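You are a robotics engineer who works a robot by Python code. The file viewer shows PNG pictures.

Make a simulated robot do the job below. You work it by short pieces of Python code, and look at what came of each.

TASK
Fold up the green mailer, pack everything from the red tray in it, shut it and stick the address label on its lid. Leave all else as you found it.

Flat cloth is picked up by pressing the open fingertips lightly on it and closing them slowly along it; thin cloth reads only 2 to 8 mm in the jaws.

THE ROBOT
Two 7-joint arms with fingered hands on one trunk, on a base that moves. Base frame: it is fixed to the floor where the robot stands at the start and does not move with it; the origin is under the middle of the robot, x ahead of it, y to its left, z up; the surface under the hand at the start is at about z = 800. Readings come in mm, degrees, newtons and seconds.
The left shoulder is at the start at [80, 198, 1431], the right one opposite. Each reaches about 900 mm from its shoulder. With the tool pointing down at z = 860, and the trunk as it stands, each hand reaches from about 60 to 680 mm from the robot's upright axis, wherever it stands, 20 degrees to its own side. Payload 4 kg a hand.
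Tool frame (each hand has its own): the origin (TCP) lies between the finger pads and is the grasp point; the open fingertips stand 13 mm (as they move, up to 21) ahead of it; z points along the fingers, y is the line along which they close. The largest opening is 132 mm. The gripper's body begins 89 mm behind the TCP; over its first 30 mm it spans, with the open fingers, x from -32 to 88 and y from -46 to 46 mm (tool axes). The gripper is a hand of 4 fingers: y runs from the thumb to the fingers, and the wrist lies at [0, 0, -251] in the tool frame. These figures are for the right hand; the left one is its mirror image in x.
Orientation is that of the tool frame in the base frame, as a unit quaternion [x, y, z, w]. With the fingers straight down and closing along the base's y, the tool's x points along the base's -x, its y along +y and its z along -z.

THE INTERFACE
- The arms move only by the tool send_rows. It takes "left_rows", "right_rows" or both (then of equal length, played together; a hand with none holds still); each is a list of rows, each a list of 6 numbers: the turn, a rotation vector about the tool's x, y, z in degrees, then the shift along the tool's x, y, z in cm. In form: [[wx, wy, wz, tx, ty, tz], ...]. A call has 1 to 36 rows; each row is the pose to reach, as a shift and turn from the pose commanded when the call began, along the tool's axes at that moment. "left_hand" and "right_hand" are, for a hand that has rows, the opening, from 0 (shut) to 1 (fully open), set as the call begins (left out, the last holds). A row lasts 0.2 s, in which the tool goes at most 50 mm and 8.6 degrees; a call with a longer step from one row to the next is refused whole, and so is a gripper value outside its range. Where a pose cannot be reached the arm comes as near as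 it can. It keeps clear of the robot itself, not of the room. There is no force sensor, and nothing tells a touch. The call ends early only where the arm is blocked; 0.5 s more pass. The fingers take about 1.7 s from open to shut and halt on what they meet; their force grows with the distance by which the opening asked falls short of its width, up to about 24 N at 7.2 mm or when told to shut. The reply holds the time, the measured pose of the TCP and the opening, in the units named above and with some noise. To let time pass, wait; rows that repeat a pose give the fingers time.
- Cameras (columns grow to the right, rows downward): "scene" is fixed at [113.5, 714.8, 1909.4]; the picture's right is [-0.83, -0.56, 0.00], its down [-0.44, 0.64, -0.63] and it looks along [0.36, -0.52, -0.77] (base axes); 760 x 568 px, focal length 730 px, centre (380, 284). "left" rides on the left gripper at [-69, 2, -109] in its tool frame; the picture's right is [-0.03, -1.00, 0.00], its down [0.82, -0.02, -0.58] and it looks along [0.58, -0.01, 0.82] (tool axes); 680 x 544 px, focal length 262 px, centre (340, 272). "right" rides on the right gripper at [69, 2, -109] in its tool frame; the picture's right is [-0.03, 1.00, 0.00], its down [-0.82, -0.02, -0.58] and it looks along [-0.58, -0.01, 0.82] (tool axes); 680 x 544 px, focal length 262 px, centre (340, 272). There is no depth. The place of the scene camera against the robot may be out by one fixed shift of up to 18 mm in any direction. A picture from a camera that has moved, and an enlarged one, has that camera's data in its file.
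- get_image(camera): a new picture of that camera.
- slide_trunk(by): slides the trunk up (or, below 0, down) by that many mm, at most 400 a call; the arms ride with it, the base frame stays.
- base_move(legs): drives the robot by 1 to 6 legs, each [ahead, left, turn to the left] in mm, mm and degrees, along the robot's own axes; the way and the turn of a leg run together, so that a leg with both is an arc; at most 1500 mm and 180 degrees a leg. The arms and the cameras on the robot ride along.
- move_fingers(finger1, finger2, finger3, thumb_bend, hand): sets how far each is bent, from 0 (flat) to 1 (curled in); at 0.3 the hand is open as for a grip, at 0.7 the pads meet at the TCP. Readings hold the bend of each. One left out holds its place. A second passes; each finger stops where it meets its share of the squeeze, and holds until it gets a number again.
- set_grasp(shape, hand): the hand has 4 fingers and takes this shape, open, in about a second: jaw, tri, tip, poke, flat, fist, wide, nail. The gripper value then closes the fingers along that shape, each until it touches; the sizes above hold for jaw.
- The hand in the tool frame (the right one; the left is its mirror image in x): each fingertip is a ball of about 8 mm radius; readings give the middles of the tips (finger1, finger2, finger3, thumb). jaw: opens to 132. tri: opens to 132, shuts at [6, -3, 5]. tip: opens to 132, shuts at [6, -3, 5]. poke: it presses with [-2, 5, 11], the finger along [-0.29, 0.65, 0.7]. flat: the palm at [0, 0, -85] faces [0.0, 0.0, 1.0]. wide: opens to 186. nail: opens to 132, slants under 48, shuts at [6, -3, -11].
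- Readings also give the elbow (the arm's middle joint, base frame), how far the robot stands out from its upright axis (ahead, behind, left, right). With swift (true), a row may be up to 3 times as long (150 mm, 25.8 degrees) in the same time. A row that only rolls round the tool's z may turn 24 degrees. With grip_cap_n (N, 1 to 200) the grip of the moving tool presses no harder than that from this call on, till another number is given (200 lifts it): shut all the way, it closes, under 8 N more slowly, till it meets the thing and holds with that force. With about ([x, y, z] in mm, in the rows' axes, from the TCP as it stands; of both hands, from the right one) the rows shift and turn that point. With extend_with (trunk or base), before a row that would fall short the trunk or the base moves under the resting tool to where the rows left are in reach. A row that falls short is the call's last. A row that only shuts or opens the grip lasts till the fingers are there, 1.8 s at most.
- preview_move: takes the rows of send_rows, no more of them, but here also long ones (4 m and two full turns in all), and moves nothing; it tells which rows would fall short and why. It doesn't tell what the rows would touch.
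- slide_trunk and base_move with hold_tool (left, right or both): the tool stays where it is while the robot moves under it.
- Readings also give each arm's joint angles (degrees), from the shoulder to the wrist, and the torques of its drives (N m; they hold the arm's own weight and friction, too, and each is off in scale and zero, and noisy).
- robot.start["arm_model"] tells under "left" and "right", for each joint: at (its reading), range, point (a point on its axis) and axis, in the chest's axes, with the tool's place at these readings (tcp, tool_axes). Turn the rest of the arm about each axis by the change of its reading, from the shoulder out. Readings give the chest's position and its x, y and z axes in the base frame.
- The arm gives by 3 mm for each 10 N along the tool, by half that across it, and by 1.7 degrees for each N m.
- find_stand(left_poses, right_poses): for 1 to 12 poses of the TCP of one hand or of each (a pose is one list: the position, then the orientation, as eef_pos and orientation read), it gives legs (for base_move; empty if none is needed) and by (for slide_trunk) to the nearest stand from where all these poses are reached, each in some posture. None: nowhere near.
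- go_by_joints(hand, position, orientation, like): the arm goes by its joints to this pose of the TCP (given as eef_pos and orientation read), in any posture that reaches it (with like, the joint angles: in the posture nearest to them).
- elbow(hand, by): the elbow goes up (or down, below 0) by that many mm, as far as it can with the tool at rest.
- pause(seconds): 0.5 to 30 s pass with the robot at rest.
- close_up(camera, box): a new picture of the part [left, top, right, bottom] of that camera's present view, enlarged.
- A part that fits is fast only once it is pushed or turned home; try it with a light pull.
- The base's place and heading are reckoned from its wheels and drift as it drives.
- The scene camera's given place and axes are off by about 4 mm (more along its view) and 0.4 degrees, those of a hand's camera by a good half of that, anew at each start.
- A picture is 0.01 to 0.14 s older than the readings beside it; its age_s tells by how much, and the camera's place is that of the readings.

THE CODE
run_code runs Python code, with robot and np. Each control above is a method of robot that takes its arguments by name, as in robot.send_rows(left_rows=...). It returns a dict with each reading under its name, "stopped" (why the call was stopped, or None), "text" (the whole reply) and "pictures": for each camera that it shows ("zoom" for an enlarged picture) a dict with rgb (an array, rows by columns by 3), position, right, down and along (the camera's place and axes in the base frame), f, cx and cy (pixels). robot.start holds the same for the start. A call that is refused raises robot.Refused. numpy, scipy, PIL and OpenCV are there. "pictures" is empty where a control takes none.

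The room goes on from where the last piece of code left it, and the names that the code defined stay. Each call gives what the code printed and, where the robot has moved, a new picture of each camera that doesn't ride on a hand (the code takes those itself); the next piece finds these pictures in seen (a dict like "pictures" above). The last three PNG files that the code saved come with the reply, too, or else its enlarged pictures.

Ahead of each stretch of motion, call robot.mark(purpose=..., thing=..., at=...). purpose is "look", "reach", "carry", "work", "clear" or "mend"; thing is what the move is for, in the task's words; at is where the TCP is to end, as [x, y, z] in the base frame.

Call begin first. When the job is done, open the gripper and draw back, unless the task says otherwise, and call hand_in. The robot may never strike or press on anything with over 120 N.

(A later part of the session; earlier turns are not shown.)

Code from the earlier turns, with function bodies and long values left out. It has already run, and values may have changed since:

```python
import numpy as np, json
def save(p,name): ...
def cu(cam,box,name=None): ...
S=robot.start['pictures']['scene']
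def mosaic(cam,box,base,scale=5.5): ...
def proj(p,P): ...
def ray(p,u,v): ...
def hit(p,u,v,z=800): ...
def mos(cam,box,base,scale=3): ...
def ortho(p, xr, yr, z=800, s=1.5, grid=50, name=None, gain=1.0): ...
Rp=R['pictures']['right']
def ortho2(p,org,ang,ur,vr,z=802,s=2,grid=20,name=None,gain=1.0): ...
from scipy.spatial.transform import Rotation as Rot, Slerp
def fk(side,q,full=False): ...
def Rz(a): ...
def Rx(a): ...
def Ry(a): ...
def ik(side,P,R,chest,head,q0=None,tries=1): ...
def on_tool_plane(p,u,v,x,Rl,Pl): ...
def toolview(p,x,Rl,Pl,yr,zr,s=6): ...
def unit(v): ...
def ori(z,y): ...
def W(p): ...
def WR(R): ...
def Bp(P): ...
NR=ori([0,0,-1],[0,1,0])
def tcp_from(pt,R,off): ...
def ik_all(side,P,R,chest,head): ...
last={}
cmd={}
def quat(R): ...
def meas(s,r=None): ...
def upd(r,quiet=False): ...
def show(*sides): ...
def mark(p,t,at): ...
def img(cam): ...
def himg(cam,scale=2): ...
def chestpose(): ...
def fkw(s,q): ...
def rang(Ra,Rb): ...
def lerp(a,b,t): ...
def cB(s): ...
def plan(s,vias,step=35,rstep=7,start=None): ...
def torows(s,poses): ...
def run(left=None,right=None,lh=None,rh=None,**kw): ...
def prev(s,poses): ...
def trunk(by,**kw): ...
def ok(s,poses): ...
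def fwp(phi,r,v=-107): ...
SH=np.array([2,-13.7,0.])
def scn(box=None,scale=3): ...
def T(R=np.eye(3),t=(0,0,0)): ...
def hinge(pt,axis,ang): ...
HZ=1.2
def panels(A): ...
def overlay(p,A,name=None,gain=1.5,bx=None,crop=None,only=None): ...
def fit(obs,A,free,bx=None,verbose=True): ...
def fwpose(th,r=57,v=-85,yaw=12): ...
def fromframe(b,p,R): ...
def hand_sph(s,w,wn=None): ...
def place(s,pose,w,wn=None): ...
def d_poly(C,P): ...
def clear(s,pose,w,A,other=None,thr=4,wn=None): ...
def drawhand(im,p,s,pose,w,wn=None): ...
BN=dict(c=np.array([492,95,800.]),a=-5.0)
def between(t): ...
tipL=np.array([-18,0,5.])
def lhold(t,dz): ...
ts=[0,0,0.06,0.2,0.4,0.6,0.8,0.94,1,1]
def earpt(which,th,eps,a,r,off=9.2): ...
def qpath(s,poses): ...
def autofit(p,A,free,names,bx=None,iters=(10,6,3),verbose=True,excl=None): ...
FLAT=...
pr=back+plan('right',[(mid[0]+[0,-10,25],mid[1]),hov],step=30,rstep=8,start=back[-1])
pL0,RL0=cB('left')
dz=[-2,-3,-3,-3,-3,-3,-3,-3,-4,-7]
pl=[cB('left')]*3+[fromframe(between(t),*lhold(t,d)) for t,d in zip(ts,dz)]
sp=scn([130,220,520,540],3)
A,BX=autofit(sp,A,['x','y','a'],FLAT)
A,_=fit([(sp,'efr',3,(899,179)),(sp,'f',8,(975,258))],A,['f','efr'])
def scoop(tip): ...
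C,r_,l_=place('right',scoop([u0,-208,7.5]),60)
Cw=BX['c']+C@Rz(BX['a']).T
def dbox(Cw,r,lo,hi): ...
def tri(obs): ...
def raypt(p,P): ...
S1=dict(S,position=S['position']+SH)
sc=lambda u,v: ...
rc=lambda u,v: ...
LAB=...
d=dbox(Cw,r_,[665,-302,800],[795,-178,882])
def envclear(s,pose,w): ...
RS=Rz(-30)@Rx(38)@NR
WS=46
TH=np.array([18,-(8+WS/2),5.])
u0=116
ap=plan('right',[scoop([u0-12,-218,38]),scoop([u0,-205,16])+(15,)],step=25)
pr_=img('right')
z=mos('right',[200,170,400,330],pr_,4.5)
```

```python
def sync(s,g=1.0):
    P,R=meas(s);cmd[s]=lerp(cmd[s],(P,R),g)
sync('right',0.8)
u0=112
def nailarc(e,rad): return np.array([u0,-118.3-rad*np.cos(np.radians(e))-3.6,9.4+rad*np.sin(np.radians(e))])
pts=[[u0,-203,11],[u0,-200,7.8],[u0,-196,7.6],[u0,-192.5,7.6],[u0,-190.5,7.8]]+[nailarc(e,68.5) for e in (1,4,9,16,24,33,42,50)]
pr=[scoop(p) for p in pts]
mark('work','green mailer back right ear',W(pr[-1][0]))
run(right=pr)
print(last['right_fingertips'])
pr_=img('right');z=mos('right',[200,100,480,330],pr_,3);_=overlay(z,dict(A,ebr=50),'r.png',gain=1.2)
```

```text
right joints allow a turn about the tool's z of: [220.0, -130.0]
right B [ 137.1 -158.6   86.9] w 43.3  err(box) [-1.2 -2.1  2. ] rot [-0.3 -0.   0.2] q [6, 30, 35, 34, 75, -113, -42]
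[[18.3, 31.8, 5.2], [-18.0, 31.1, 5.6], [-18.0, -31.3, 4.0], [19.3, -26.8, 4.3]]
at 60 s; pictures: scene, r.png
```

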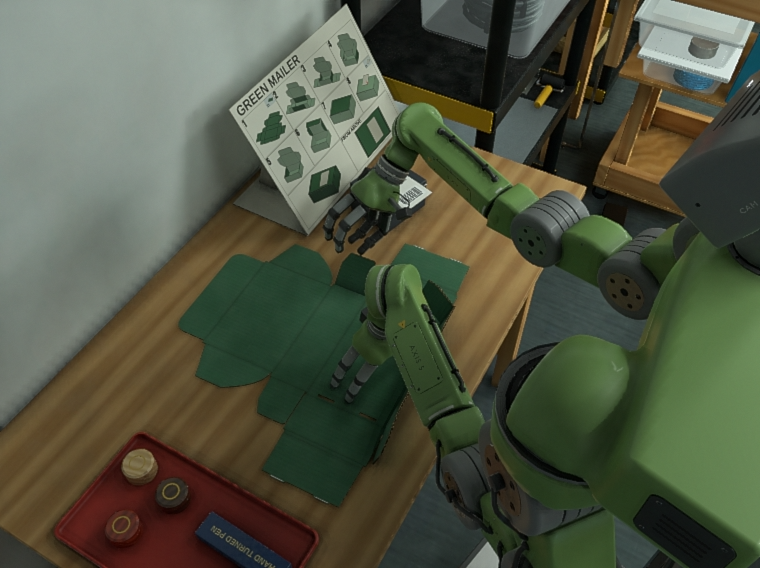

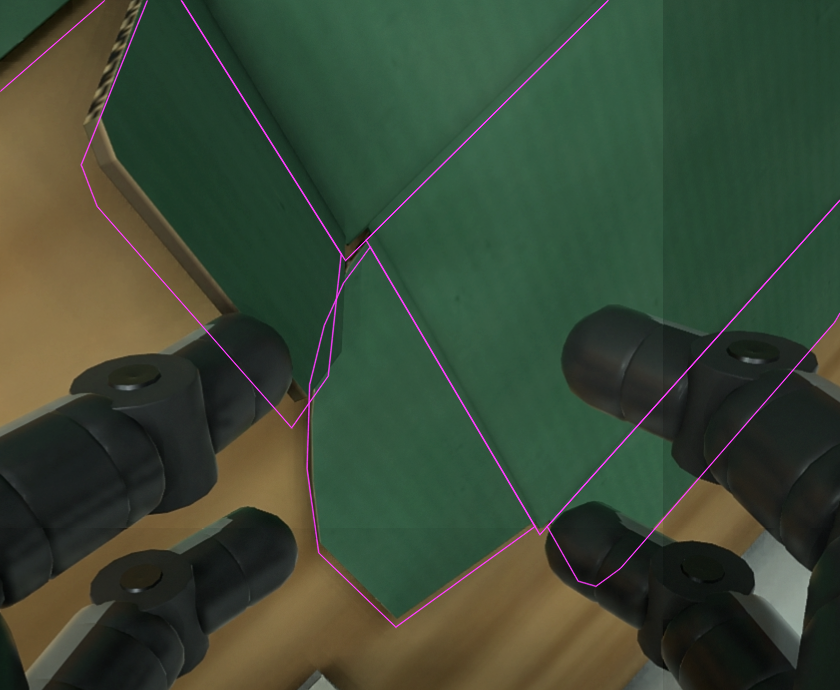

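```python
RX=Ry(-15)@NR
r_e=40
def ebrtip(e,a=54): return earpt('ebr',0,e,a,r_e)
pre=[scoop(p) for p in ([u0,-177,62],[u0,-192,52],[u0+2,-201,34],[u0+4,-196,18],[u0+5,-183,14])]
eps=[26,38,52,66,80,94,106,116,122]
fold=[]
for i,e in enumerate(eps):
    R=lerp((np.zeros(3),RS),(np.zeros(3),RX),np.clip((i-0.5)/7,0,1))[1]
    fold.append((tcp_from(ebrtip(e),R,TH),R))
PIN=np.array([18,0,5.])
pin0=earpt('ebr',0,88,55,42,off=0)
ret=plan('right',[(tcp_from(pin0,RX,PIN),RX)],step=12,start=fold[-1])
for p in pre: print(clear('right',p,WS,dict(A,ebr=24)),envclear('right',p,WS))
for e,p in zip(eps,fold): print(e,clear('right',p,WS,dict(A,ebr=e),('left',cB('left'),132)))
print(len(ret),ret[-1][0],clear('right',ret[-1],WS,dict(A,ebr=62),('left',cB('left'),132)))
print(ok('right',pre+fold+ret),[round(rang(a[1],b[1]),1) for a,b in zip(fold,fold[1:])])
for th in (0,20,45,70,90):
    p=(tcp_from(earpt('ebr',th,88,55,42,off=0),RX,PIN),RX)
    print(th,clear('right',p,WS,dict(A,ebr=88,b=th),('left',cB('left'),132)),clear('left',cB('left'),132,dict(A,ebr=88,b=th)))
```

```text
[] {'disp': (48, 'f30'), 'label': (66, 'f30')}
[] {'disp': (31, 'f30'), 'label': (49, 'f30')}
[] {'disp': (19, 'f30'), 'label': (37, 'f30')}
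[] {'disp': (20, 'body'), 'label': (31, 'body')}
[] {'disp': (25, 'body'), 'label': (40, 'body')}
26 ['th2-ebr -2']
38 ['thtip-ebr 0']
52 ['thtip-ebr 0']
66 ['thtip-ebr 0']
80 ['thtip-ebr 0']
94 ['thtip-ebr 0']
106 ['thtip-ebr 0']
116 ['thtip-ebr 0']
122 ['thtip-ebr 0']
5 [ 135.39256965 -120.21947232   65.65486743] ['th2-ebr -6']
every row is in reach [np.float64(3.4), np.float64(6.7), np.float64(6.7), np.float64(6.7), np.float64(6.7), np.float64(6.7), np.float64(6.7), np.float64(3.4)]
0 [] ['f1tip-floor -8', 'f1tip-table -8']
20 [] ['f1tip-floor -8', 'f1tip-table -8']
45 [] ['f1tip-floor -8', 'f1tip-table -8']
70 [] ['f1tip-floor -8', 'f1tip-table -8']
90 [] ['f1tip-floor -8', 'f1tip-table -8']
at 60 s; pictures: scene
```

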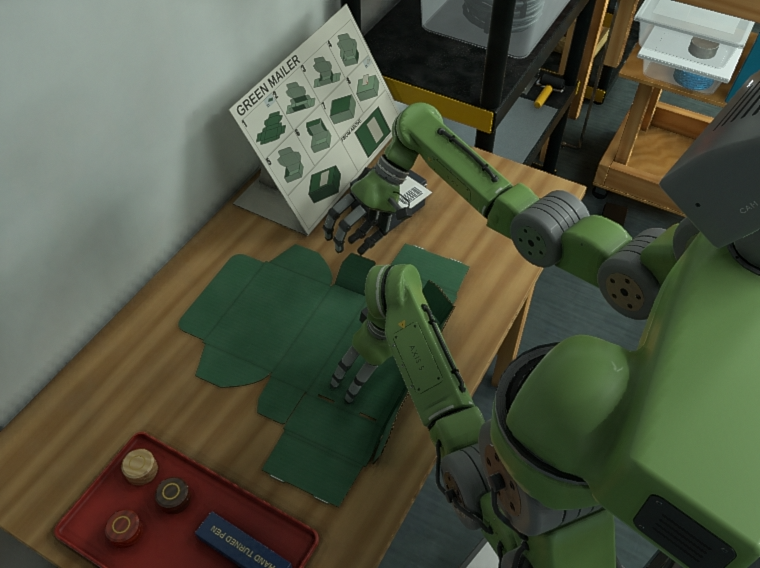

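```python
pin0=earpt('ebr',0,68,55,42,off=0)
ret=plan('right',[(tcp_from(earpt('ebr',0,95,55,42,off=0),RX,PIN),RX),(tcp_from(pin0,RX,PIN),RX)],step=14,start=fold[-1])
mark('work','green mailer back right ear',W(ret[-1][0]))
run(right=pre+fold+ret)
print(last['right_fingertips']);show('left')
pr_=img('right');_=overlay(pr_,dict(A,ebr=60),'r.png',gain=1.2)
sp=scn([130,200,520,540],3);_=overlay(sp,dict(A,ebr=60),'s.png')
```

```text
right joints allow a turn about the tool's z of: [240.0, -110.0]
right B [ 134.  -139.    62.1] w 45.0  err(box) [-1.4 -0.1  0.4] rot [ 0.  -0.1 -0. ] q [-9, 22, 37, 49, 39, -113, -60]
[[18.3, 31.8, 5.2], [-18.0, 31.1, 5.6], [-18.0, -31.3, 4.0], [19.3, -30.3, 5.6]]
left B [-11.7  27.1  17.8] w 131.0  err(box) [ 0.  -3.   7.5] rot [-1.4  0.3  0.5] q [-26, -26, 80, 48, 33, -112, -33]
at 64 s; pictures: scene, r.png, s.png
```

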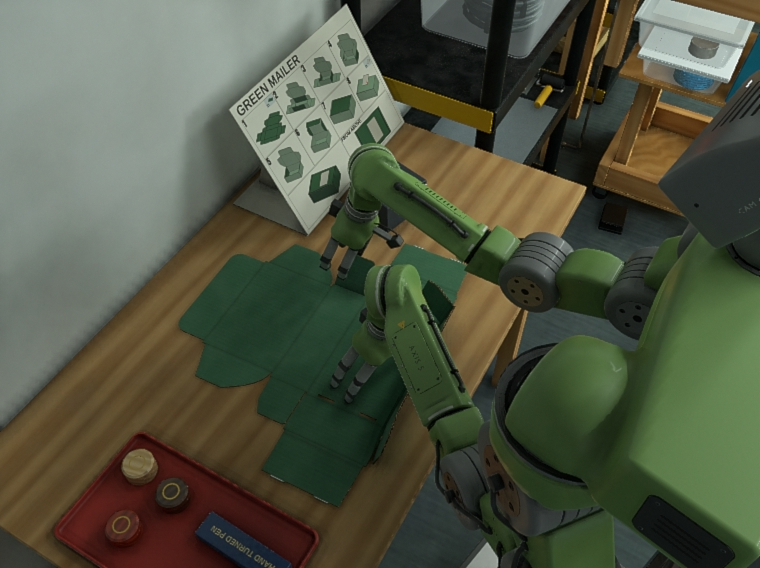

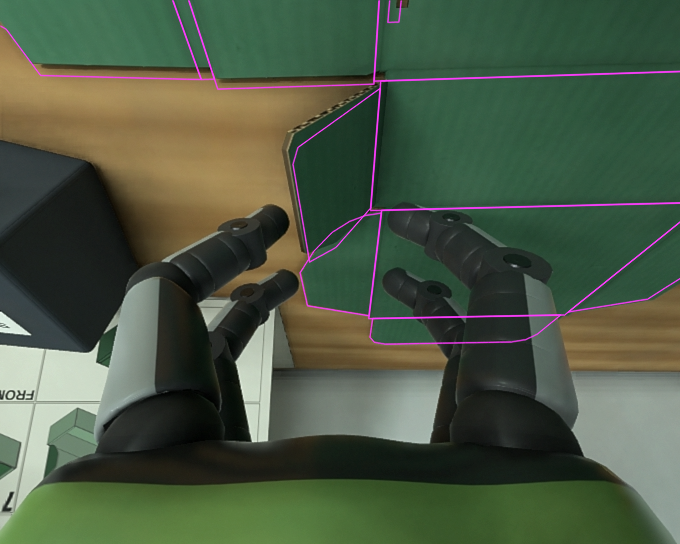

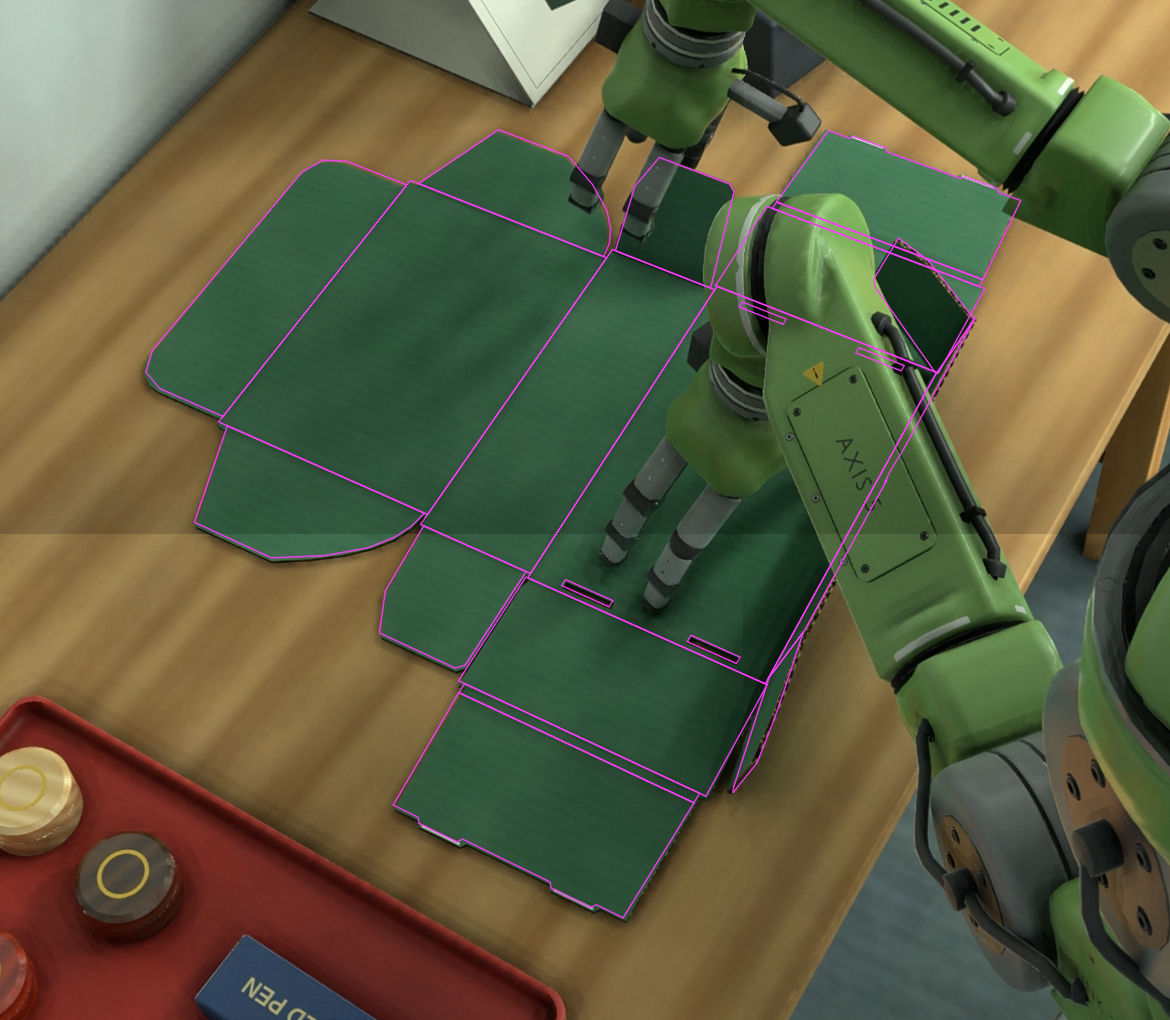

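```python
SH=np.array([-1.5,-13.7,0]);sp['position']=S['position']+SH
BX['c']=BX['c']+[-3.5,0,0]
A,BX=autofit(sp,A,['x','y','a'],FLAT,iters=(5,3))
A['ebr']=58
mark('reach','green mailer back right ear',cmd['right'][0])
r=upd(robot.move_fingers(finger1=0.85,thumb_bend=0.85,hand='right'))
print(r['right_fingertips'],r['right_bend'],r['right_width']);show('right')
pr_=img('right');z=mos('right',[200,60,520,330],pr_,2.5);_=overlay(z,A,'r.png',gain=1.2)
```

```text
73 {'c': array([532.99522157,  95.20874905, 800.        ]), 'a': np.float64(8.144074777515216)} {}
[[18.1, 19.8, 3.4], [-18.0, 31.1, 5.6], [-18.0, -31.3, 4.0], [18.7, 4.3, -2.8]] [0.64, 0.56, 0.56, 0.76] 0.6
right B [ 137.2 -141.1   62.6] w 0.6  err(box) [-1.1  0.2  0.9] rot [ 0.1 -0.1 -0. ] q [-9, 22, 37, 49, 39, -113, -60]
at 65 s; pictures: scene, r.png
```

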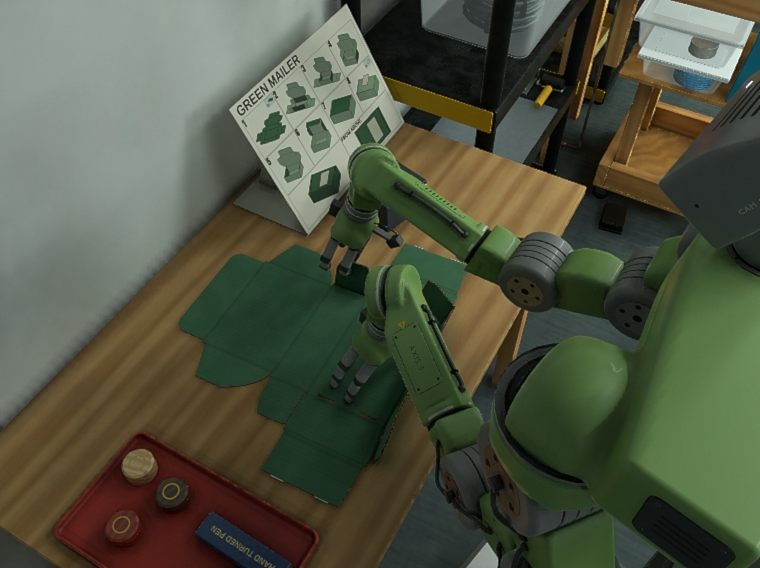

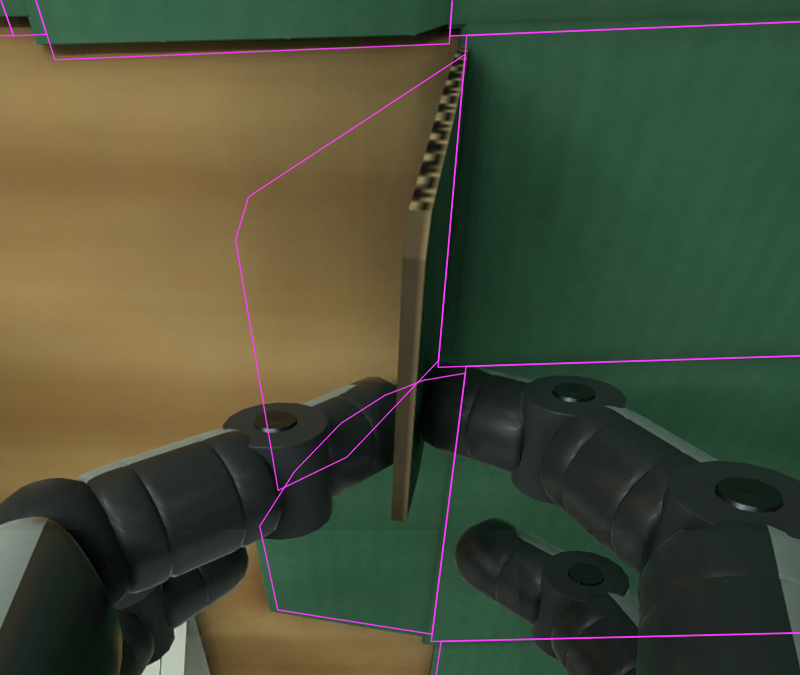

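```python
ft=np.array(last['right_fingertips']);PIN=(ft[0]+ft[3])/2
p0,R0=cB('right');pp=p0+R0@PIN;print(pp)
r_p=pp[0]-77.3;a_p=np.hypot(pp[1]+118.3,pp[2]-HZ);e_p=np.degrees(np.arctan2(pp[2]-HZ,-(pp[1]+118.3)));print(r_p,a_p,e_p)
ths=[3,9,17,27,38,49,60,70,79,86,90]
pr=[(tcp_from(earpt('ebr',th,np.interp(th,[0,60],[e_p,89]),a_p,r_p,off=0),RX,PIN),RX) for th in ths]
print(ok('right',pr),clear('right',pr[-1],46,dict(A,b=90,ebr=89),('left',cB('left'),132)))
mark('work','green mailer back wall',W(pr[-1][0]))
run(right=pr);show('left')
print(last['right_fingertips'])
A.update(b=90,ebr=89)
pr_=img('right');_=overlay(pr_,A,'r.png',gain=1.2)
sp=scn([130,150,520,540],3);_=overlay(sp,A,'s.png')
```

```text
[ 120.70788544 -129.10256347   56.63143577]
43.40788543514405 56.474237034004 78.97232987015495
every row is in reach []
right joints allow a turn about the tool's z of: [230.0, -120.0]
right B [  37.1 -130.9   55.8] w 0.6  err(box) [-1.4  0.4  6.1] rot [ 0.1 -0.1 -0.1] q [-9, -4, 52, 67, 45, -123, -54]
left B [-9.9 25.3 18.4] w 131.5  err(box) [-2.1 -3.3  8.1] rot [-1.2  0.1  0.4] q [-26, -26, 80, 48, 33, -112, -33]
[[18.5, 22.1, 2.8], [-18.0, 31.1, 5.6], [-18.0, -31.3, 4.0], [19.1, 8.5, -5.6]]
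at 68 s; pictures: scene, r.png, s.png
```

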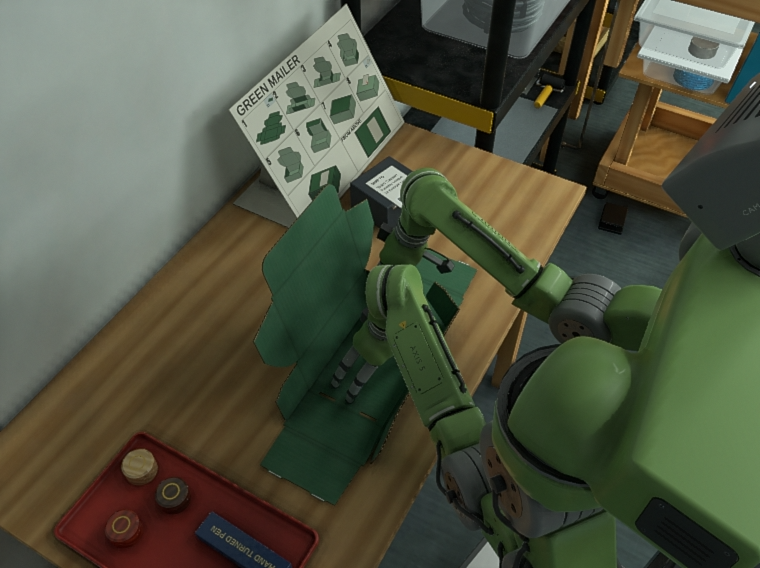

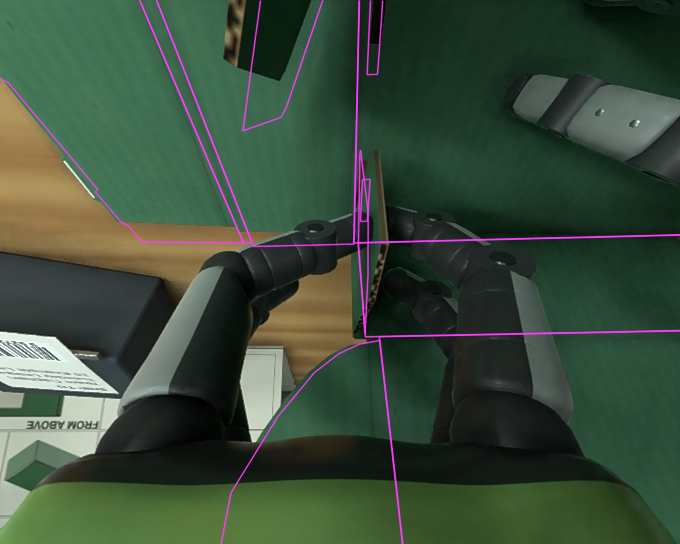

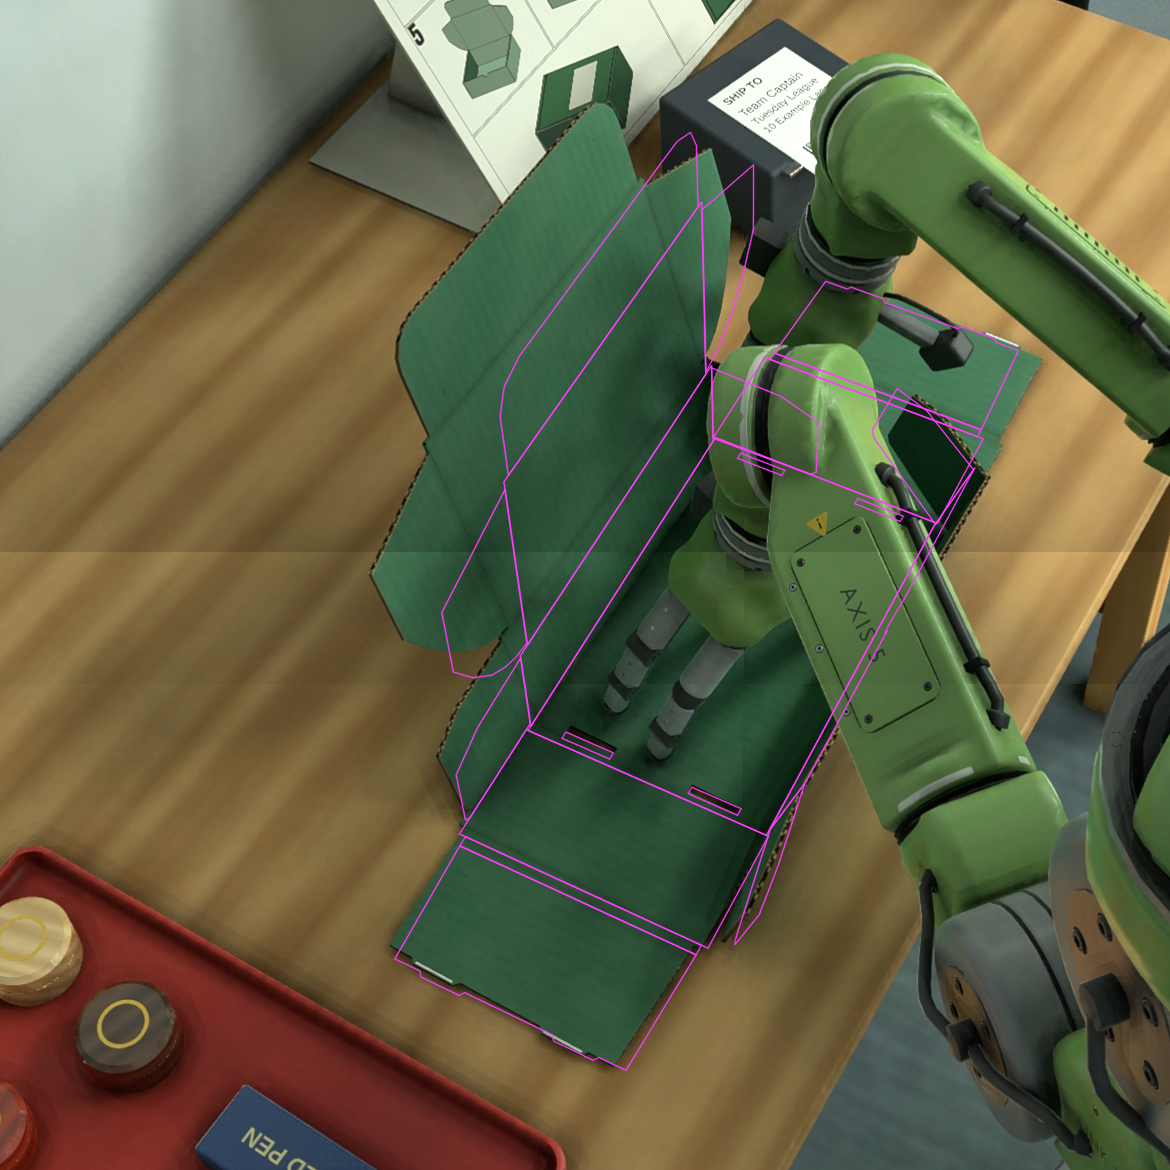

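```python
A,BX=fit([(sp,'il',2,(389,945)),(sp,'il',11,(620,1063)),(sp,'ir',11,(1042,358)),(sp,'lid',2,(424,445)),(sp,'lid',3,(641,179)),(sp,'wl',6,(371,573)),(sp,'ebl',3,(438,756)),(sp,'wr',6,(711,150)),(sp,'b',2,(498,641)),(sp,'slotl1',0,(616,752))],A,['x','y','a','b','lid'])
z=mos('right',[260,120,480,360],pr_,3.5);_=overlay(z,A,'r.png',gain=1.6)
pl_=img('left');_=overlay(pl_,A,'l.png',gain=1.4)
print(last['right_joint torques'])
```

```text
{'x': 527.8, 'y': 92.4, 'a': 5.8, 'b': 76.3, 'lid': 0.5} res [ 1.2  1.  -2.1  1.9 -0.6  1.2  1.1 -0.4  0.3 -0.5 -0.1  0.6 -0.4  0.5
 -1.2 -1.7  0.9 -1.3  0.9 -1.5]
[0.22, 8.05, 7.6, 3.74, -0.31, -0.2, 0.01]
at 68 s; pictures: r.png, l.png
```

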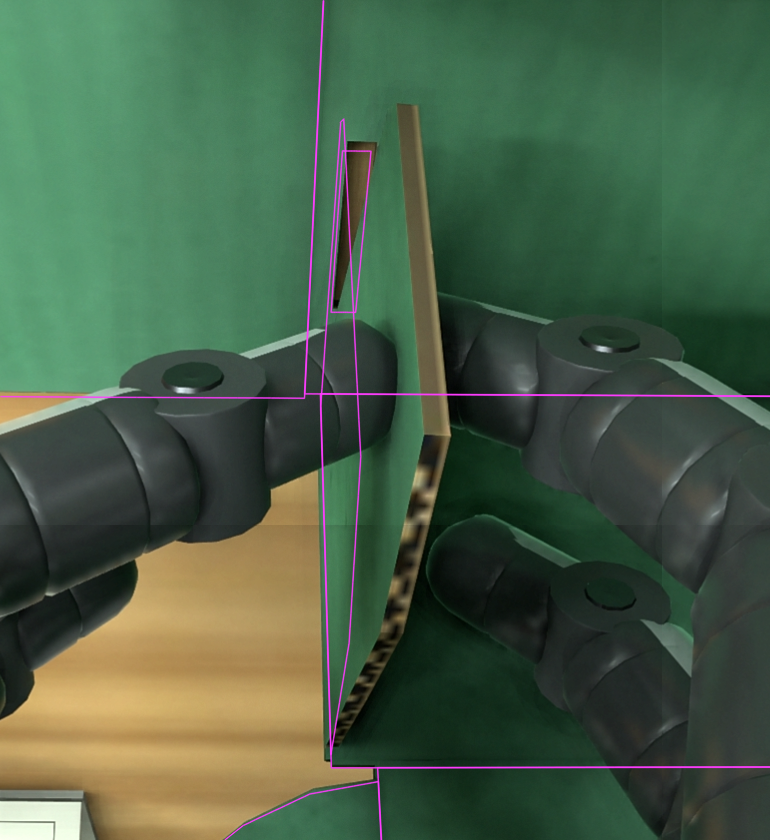

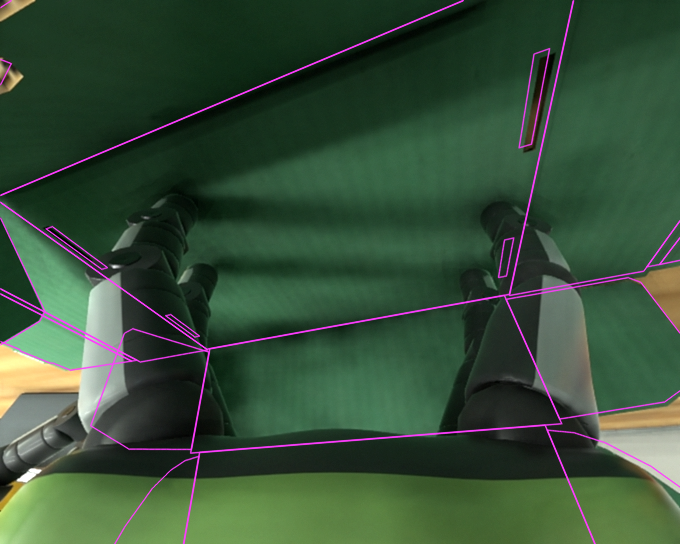

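```python
def jac(s,q):
    p0,r0=fk(s,q);J=np.zeros((6,7))
    for i in range(7):
        qq=np.array(q,float);qq[i]+=0.01;p,r=fk(s,qq)
        J[:3,i]=(p-p0)/1000/np.radians(0.01);J[3:,i]=Rot.from_matrix(r@r0.T).as_rotvec()/np.radians(0.01)
    return J
def wrench(s,q,dt):
    J=jac(s,q);Wt=np.diag([3,2,2,3,8,8,12.])
    w=np.linalg.lstsq(Wt@J.T,Wt@np.array(dt),rcond=None)[0];return w.round(2),(J.T@w-dt).round(2)
print('left after drag',wrench('left',[-26,-26,80,48,33,-112,-32],np.array([-0.69,-6.6,-7.1,-5.15,-0.17,-1.27,-0.25])))
print('left first press',wrench('left',[-16,-35,82,55,36,-115,-36],np.array([-0.4,2.69,5.61,2.94,0.32,0.35,0.04])-[0.03,7.5,11.43,6.72,-0.18,0.2,-0.03]))
print('left after swivel',wrench('left',[-20,-6,74,30,40,-119,-22],np.array([-1.4,6.17,6.22,3.2,0.69,0.55,-0.13])-[0.04,10.28,10.37,6.21,-0.03,0.08,0.01]))
# gravity model from free-air samples (mirror-symmetric arms)
G=[('left',[-10.6,-40.9,61.9,87.8,126.2,139.8,-133.2],[0.25,4.23,8.96,6.99,-0.06,0.01,0.02]),
('right',[10.7,-40.3,75.1,81.4,111.9,157.2,11.3],[0,4.86,10.91,6.61,-0.01,-0.01,0.07]),
('left',[-18.1,-45,60.6,78.4,39.3,-59.5,-63.6],[0.05,4.63,9.41,7.61,0.33,0.79,-0.01]),
('left',[-16.7,-36.6,85.9,56.8,39.8,-121.9,-31.6],[0.24,7.37,11.08,6.84,-0.1,0.07,0]),
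('right',[4.6,-40.2,84,70.3,62.6,-151.3,-32],[-0.04,5.9,11.27,6.53,-0.05,0.08,0.11]),
('left',[-20,-6,74,29,40,-119,-21],[0.04,10.28,10.37,6.21,-0.03,0.08,0.01]),
('right',[18,22,42,30,96,-138,-51],[-0.22,15.79,12.6,6.89,0.76,0.39,0.07])]
def greg(s,q):
    def zs(q):
        p,r,pts=fk(s,q,True);return np.r_[pts[2:,2],p[2]]/1000
    z0=zs(q);return np.array([(zs(np.array(q,float)+0.01*np.eye(7)[i])-z0)/np.radians(0.01) for i in range(7)])
Y=np.vstack([greg(s,q) for s,q,t in G]);tt=np.concatenate([t for s,q,t in G])
gm=np.linalg.lstsq(np.vstack([Y,0.001*np.eye(6)]),np.r_[tt,np.zeros(6)],rcond=None)[0];print(gm.round(1),np.abs(Y@gm-tt).max())
def force(s):
    q=last[s+'_joint angles'];w,res=wrench(s,q,np.array(last[s+'_joint torques'])-greg(s,q)@gm)
    Rb=Rz(chestpose()[1]-BX['a']);print(s,'pushes with',(Rb@w[:3]).round(1),'N, moment',(Rb@w[3:]).round(2))
force('left');force('right')
```

```text
left after drag (array([ -2.5 ,  -0.4 , -11.95,   0.88,   0.11,  -0.09]), array([ 0.  ,  0.02, -0.05,  0.02,  0.  , -0.  ,  0.  ]))
left first press (array([ -2.12,  -0.66, -11.93,  -0.28,  -0.62,   0.03]), array([-0.  , -0.04,  0.08, -0.04, -0.  ,  0.  , -0.  ]))
left after swivel (array([ 0.3 , -3.09, -9.8 ,  0.03,  0.08, -0.14]), array([ 0.  ,  0.05, -0.3 ,  0.18,  0.01, -0.01,  0.  ]))
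[17.2 -0.5 12.9 12.6  2.9  2.5] 1.6028502631862622
left pushes with [  4.4   0.6 -14.7] N, moment [ 1.12 -0.13  0.24]
right pushes with [ 5.8 -0.9 -7.8] N, moment [-0.07  1.16 -0.01]
at 68 s; pictures: none, as the robot has not moved
```

```python
def mB(s):
    P,R=meas(s);return Bp(P),Rz(-BX['a'])@R
pL,RL=cB('left');print(RL[:,1].round(3))
RLn=ori(RL[:,2]-RL[:,1]*0,[RL[0,1],RL[1,1],0]);yy=unit([RL[0,1],RL[1,1],0]);zz=unit(RL[:,2]-yy*(RL[:,2]@yy));RLn=ori(zz,yy)
ft=np.array(last['right_fingertips']);PIN=(ft[0]+ft[3])/2
pm,Rm=mB('right');pp=pm+Rm@PIN;print(pp)
p0,R0=cB('right')
def rotb(p,d): return np.array([77.3,0,HZ])+Ry(-d)@(p-[77.3,0,HZ])
pr=[(p0+rotb(pp,d)-pp+[0,-3*d/16,0],R0) for d in (5,10,14,16)]
pl=[lerp((pL,RL),(pL+[0,0,-2.5],RLn),t) for t in (0.6,1)]
mark('work','green mailer back wall',W(pr[-1][0]))
run(left=pl,right=pr);force('left');force('right')
sp=scn([130,150,520,540],3);_=overlay(sp,dict(A,b=90),'s.png')
```

```text
[-0.335 -0.942 -0.027]
[  28.72313462 -112.43063874   52.28105081]
left joints allow a turn about the tool's z of: [140.0, -210.0]
right joints allow a turn about the tool's z of: [240.0, -120.0]
left B [-5.4 26.2 17.9] w 130.9  err(box) [-1.9 -4.4 10.1] rot [-0.3 -0.2  0.6] q [-26, -26, 80, 48, 34, -112, -33]
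right B [  35.7 -130.    40. ] w 0.6  err(box) [-1.3  0.4  5.7] rot [ 0.3 -0.3 -0. ] q [-8, -7, 51, 69, 44, -121, -56]
left pushes with [  9.5  -1.6 -19.6] N, moment [1.34 0.69 0.  ]
right pushes with [ 3.1 -0.9 -8.8] N, moment [-0.13  0.94 -0.04]
at 69 s; pictures: scene, s.png
```

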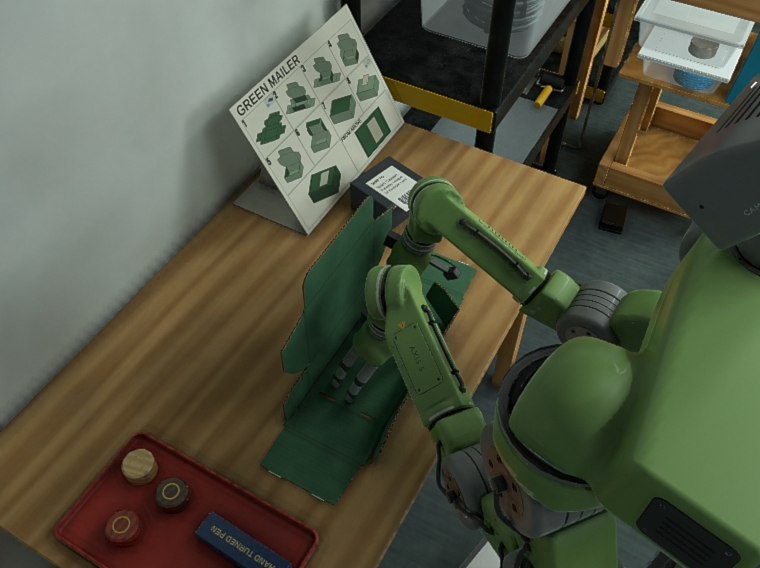

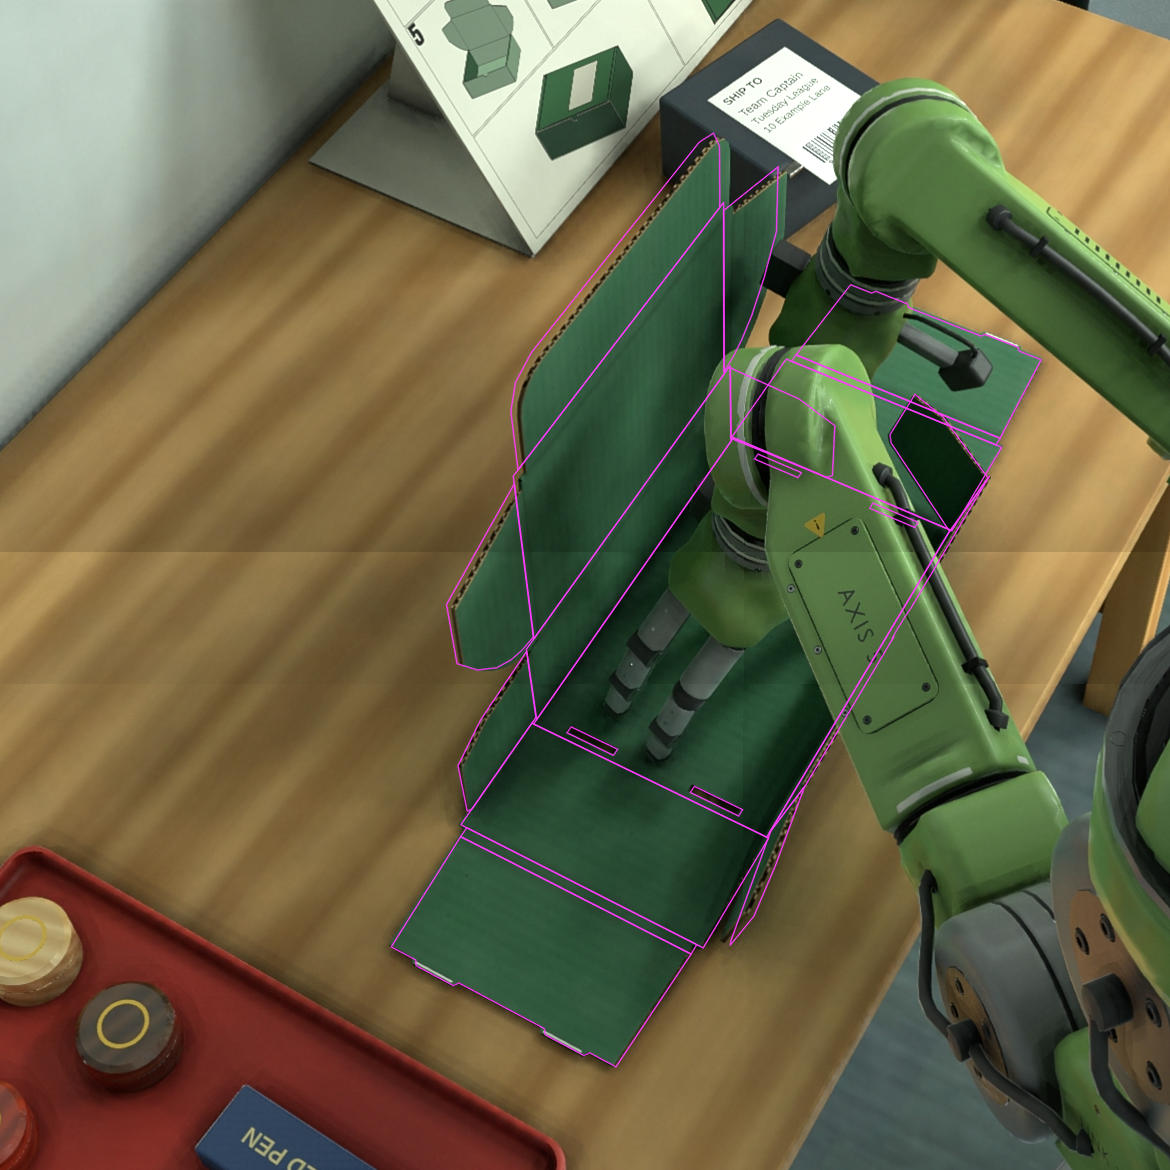

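```python
A['b']=91
pm,Rm=mB('right');pp=pm+Rm@PIN;p0,R0=cB('right');err0=pm-p0;print(pp,err0)
r_p=pp[2]-HZ;a_p=np.hypot(77.3-pp[0],pp[1]+118.3);print(r_p,a_p)
pr=[]
for th,e,g in((87,95,0.9),(79,92,0.7),(70,86,0.5),(61,78,0.3),(53,71,0.15),(47,66,0.05),(45,64,0)):
    pr.append((tcp_from(earpt('ebr',th,e,a_p,r_p,off=0),R0,PIN)-err0*g,R0))
print([p[0].round() for p in pr])
mark('clear','green mailer back wall',W(pr[-1][0]))
run(right=pr)
sp=scn([130,150,520,540],3);_=overlay(sp,dict(A,b=45,ebr=64),'s.png');force('right')
```

```text
[  16.63453123 -115.45067239   36.45519007] [-1.27845495  0.40410397  5.70845839]
35.25519006768219 60.7323453226495
[array([  39., -128.,   38.]), array([  44., -131.,   47.]), array([  52., -137.,   56.]), array([  62., -146.,   63.]), array([  72., -153.,   67.]), array([  80., -158.,   68.]), array([  83., -159.,   68.])]
right joints allow a turn about the tool's z of: [240.0, -120.0]
right B [  80.6 -157.7   69.1] w 3.0  err(box) [-2.1  1.7  0.9] rot [0.3 0.4 0.2] q [-6, 5, 49, 59, 46, -123, -58]
right pushes with [ 6.1 -4.7 -0.1] N, moment [-0.19  0.69 -0.2 ]
at 71 s; pictures: scene, s.png
```

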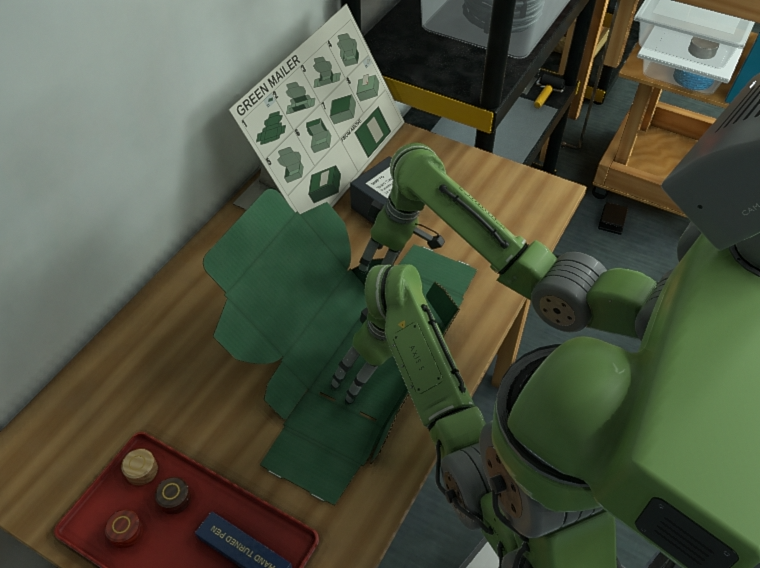

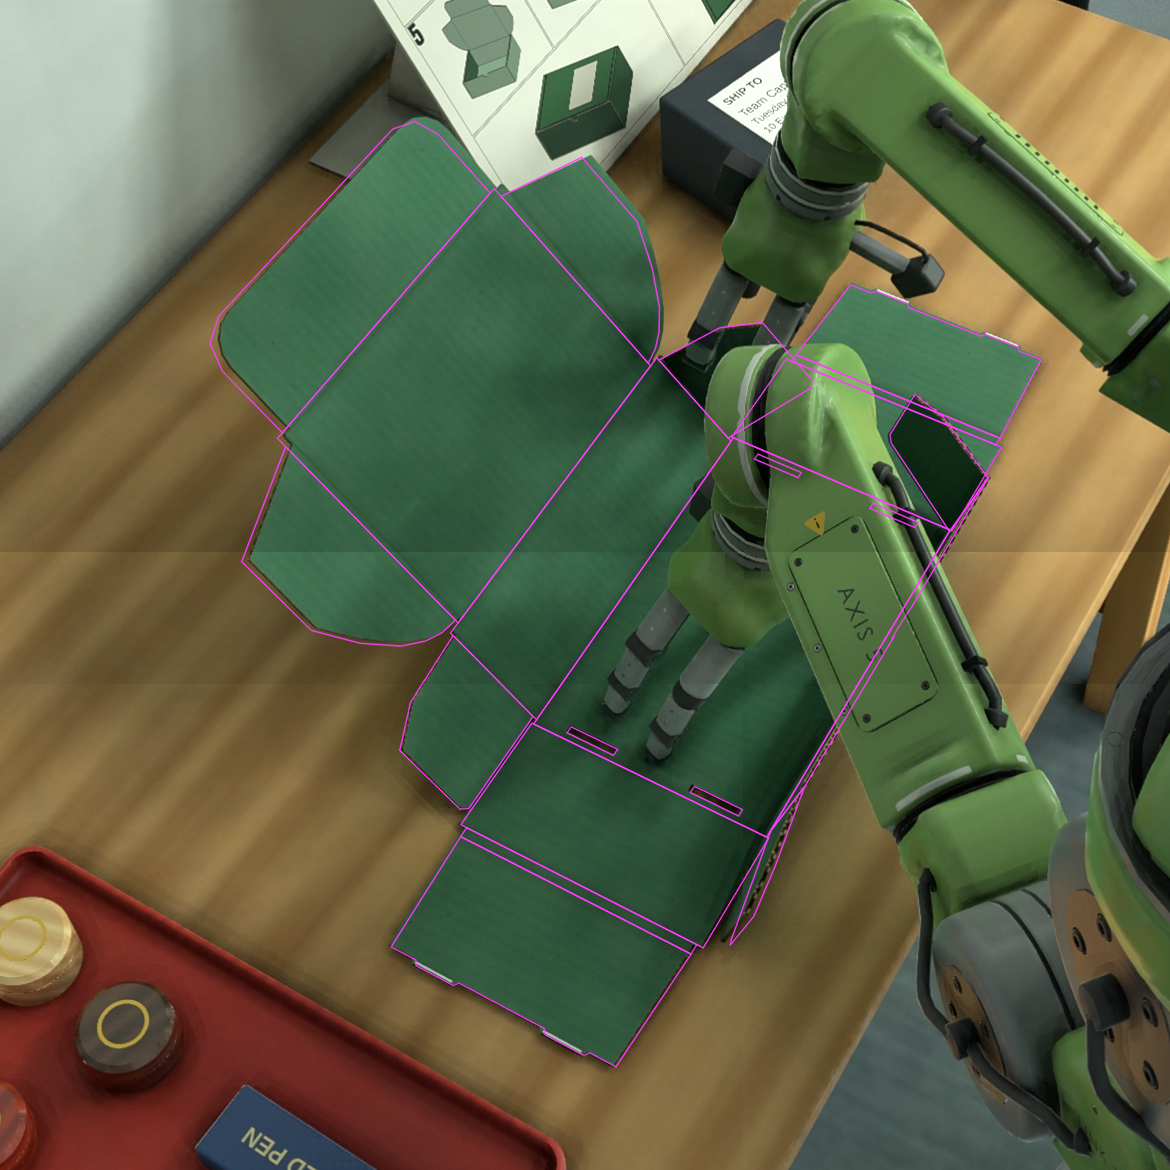

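```python
A.update(b=43,ebr=60,lid=0)
RS=Rz(-20)@Rx(40)@NR
u0=-10
p0,R0=cB('right')
ap=[(p0+[0,0,0],R0),(p0+[-3,-3,8],R0),(p0+[-8,-10,28],R0)]
ap+=plan('right',[(p0+[-35,-60,42],lerp((p0,R0),(p0,RS),0.4)[1]),scoop([u0,-285,50]),scoop([u0,-291,16])+(18,)],step=32,start=ap[-1])
for p,q in zip(ap,qpath('right',ap)): print(clear('right',p,WS,A,('left',cB('left'),132)),envclear('right',p,WS),q)
print(ok('right',ap))
mark('reach','green mailer right side wall',W(ap[-1][0]))
run(right=ap,rh=WS/132)
pr_=img('right');_=overlay(pr_,A,'r.png',gain=1.2)
sp=scn([130,150,520,540],3);_=overlay(sp,A,'s.png');force('right');print(last['right_fingertips'])
```

```text
['f2tip-ebr -1'] {'disp': (75, 'f31'), 'label': (84, 'th0')} (0, [-5, 5, 49, 59, 45, -122, -58])
['f2tip-ebr 1'] {'disp': (76, 'f31'), 'label': (85, 'th1')} (0, [-5, 5, 50, 60, 46, -124, -58])
[] {'disp': (78, 'f32'), 'label': (87, 'th1')} (0, [-4, 4, 53, 59, 49, -128, -56])
[] {'disp': (65, 'f32'), 'label': (72, 'f31')} (0, [1, 4, 56, 56, 57, -131, -54])
[] {'disp': (57, 'f3tip'), 'label': (56, 'f32')} (0, [6, 5, 59, 52, 65, -134, -51])
[] {'disp': (53, 'f3tip'), 'label': (44, 'f32')} (0, [11, 6, 60, 47, 73, -136, -50])
[] {'disp': (53, 'f3tip'), 'label': (33, 'f32')} (0, [15, 8, 59, 43, 78, -137, -49])
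[] {'disp': (59, 'f3tip'), 'label': (31, 'f32')} (0, [19, 10, 57, 38, 83, -137, -49])
[] {'disp': (67, 'f3tip'), 'label': (38, 'f3tip')} (0, [22, 13, 54, 33, 87, -137, -49])
[] {'disp': (69, 'f2tip'), 'label': (48, 'f3tip')} (0, [25, 16, 51, 29, 91, -137, -50])
[] {'disp': (66, 'f22'), 'label': (47, 'f22')} (0, [26, 18, 47, 29, 89, -135, -53])
[] {'disp': (65, 'f22'), 'label': (43, 'f21')} (0, [26, 19, 43, 30, 87, -132, -56])
every row is in reach
right joints allow a turn about the tool's z of: [240.0, -130.0]
right B [  13.9 -278.6   39.6] w 46.2  err(box) [-0.1 -0.7 -0.2] rot [-0.1 -0.2  0.1] q [26, 18, 44, 29, 87, -132, -56]
right pushes with [ 2.5 -0.4  2.2] N, moment [0.21 0.76 0.53]
[[18.0, 30.8, 4.9], [-17.9, 31.2, 4.6], [-18.2, -31.9, 6.0], [18.1, -30.9, 4.8]]
at 75 s; pictures: scene, r.png, s.png
```

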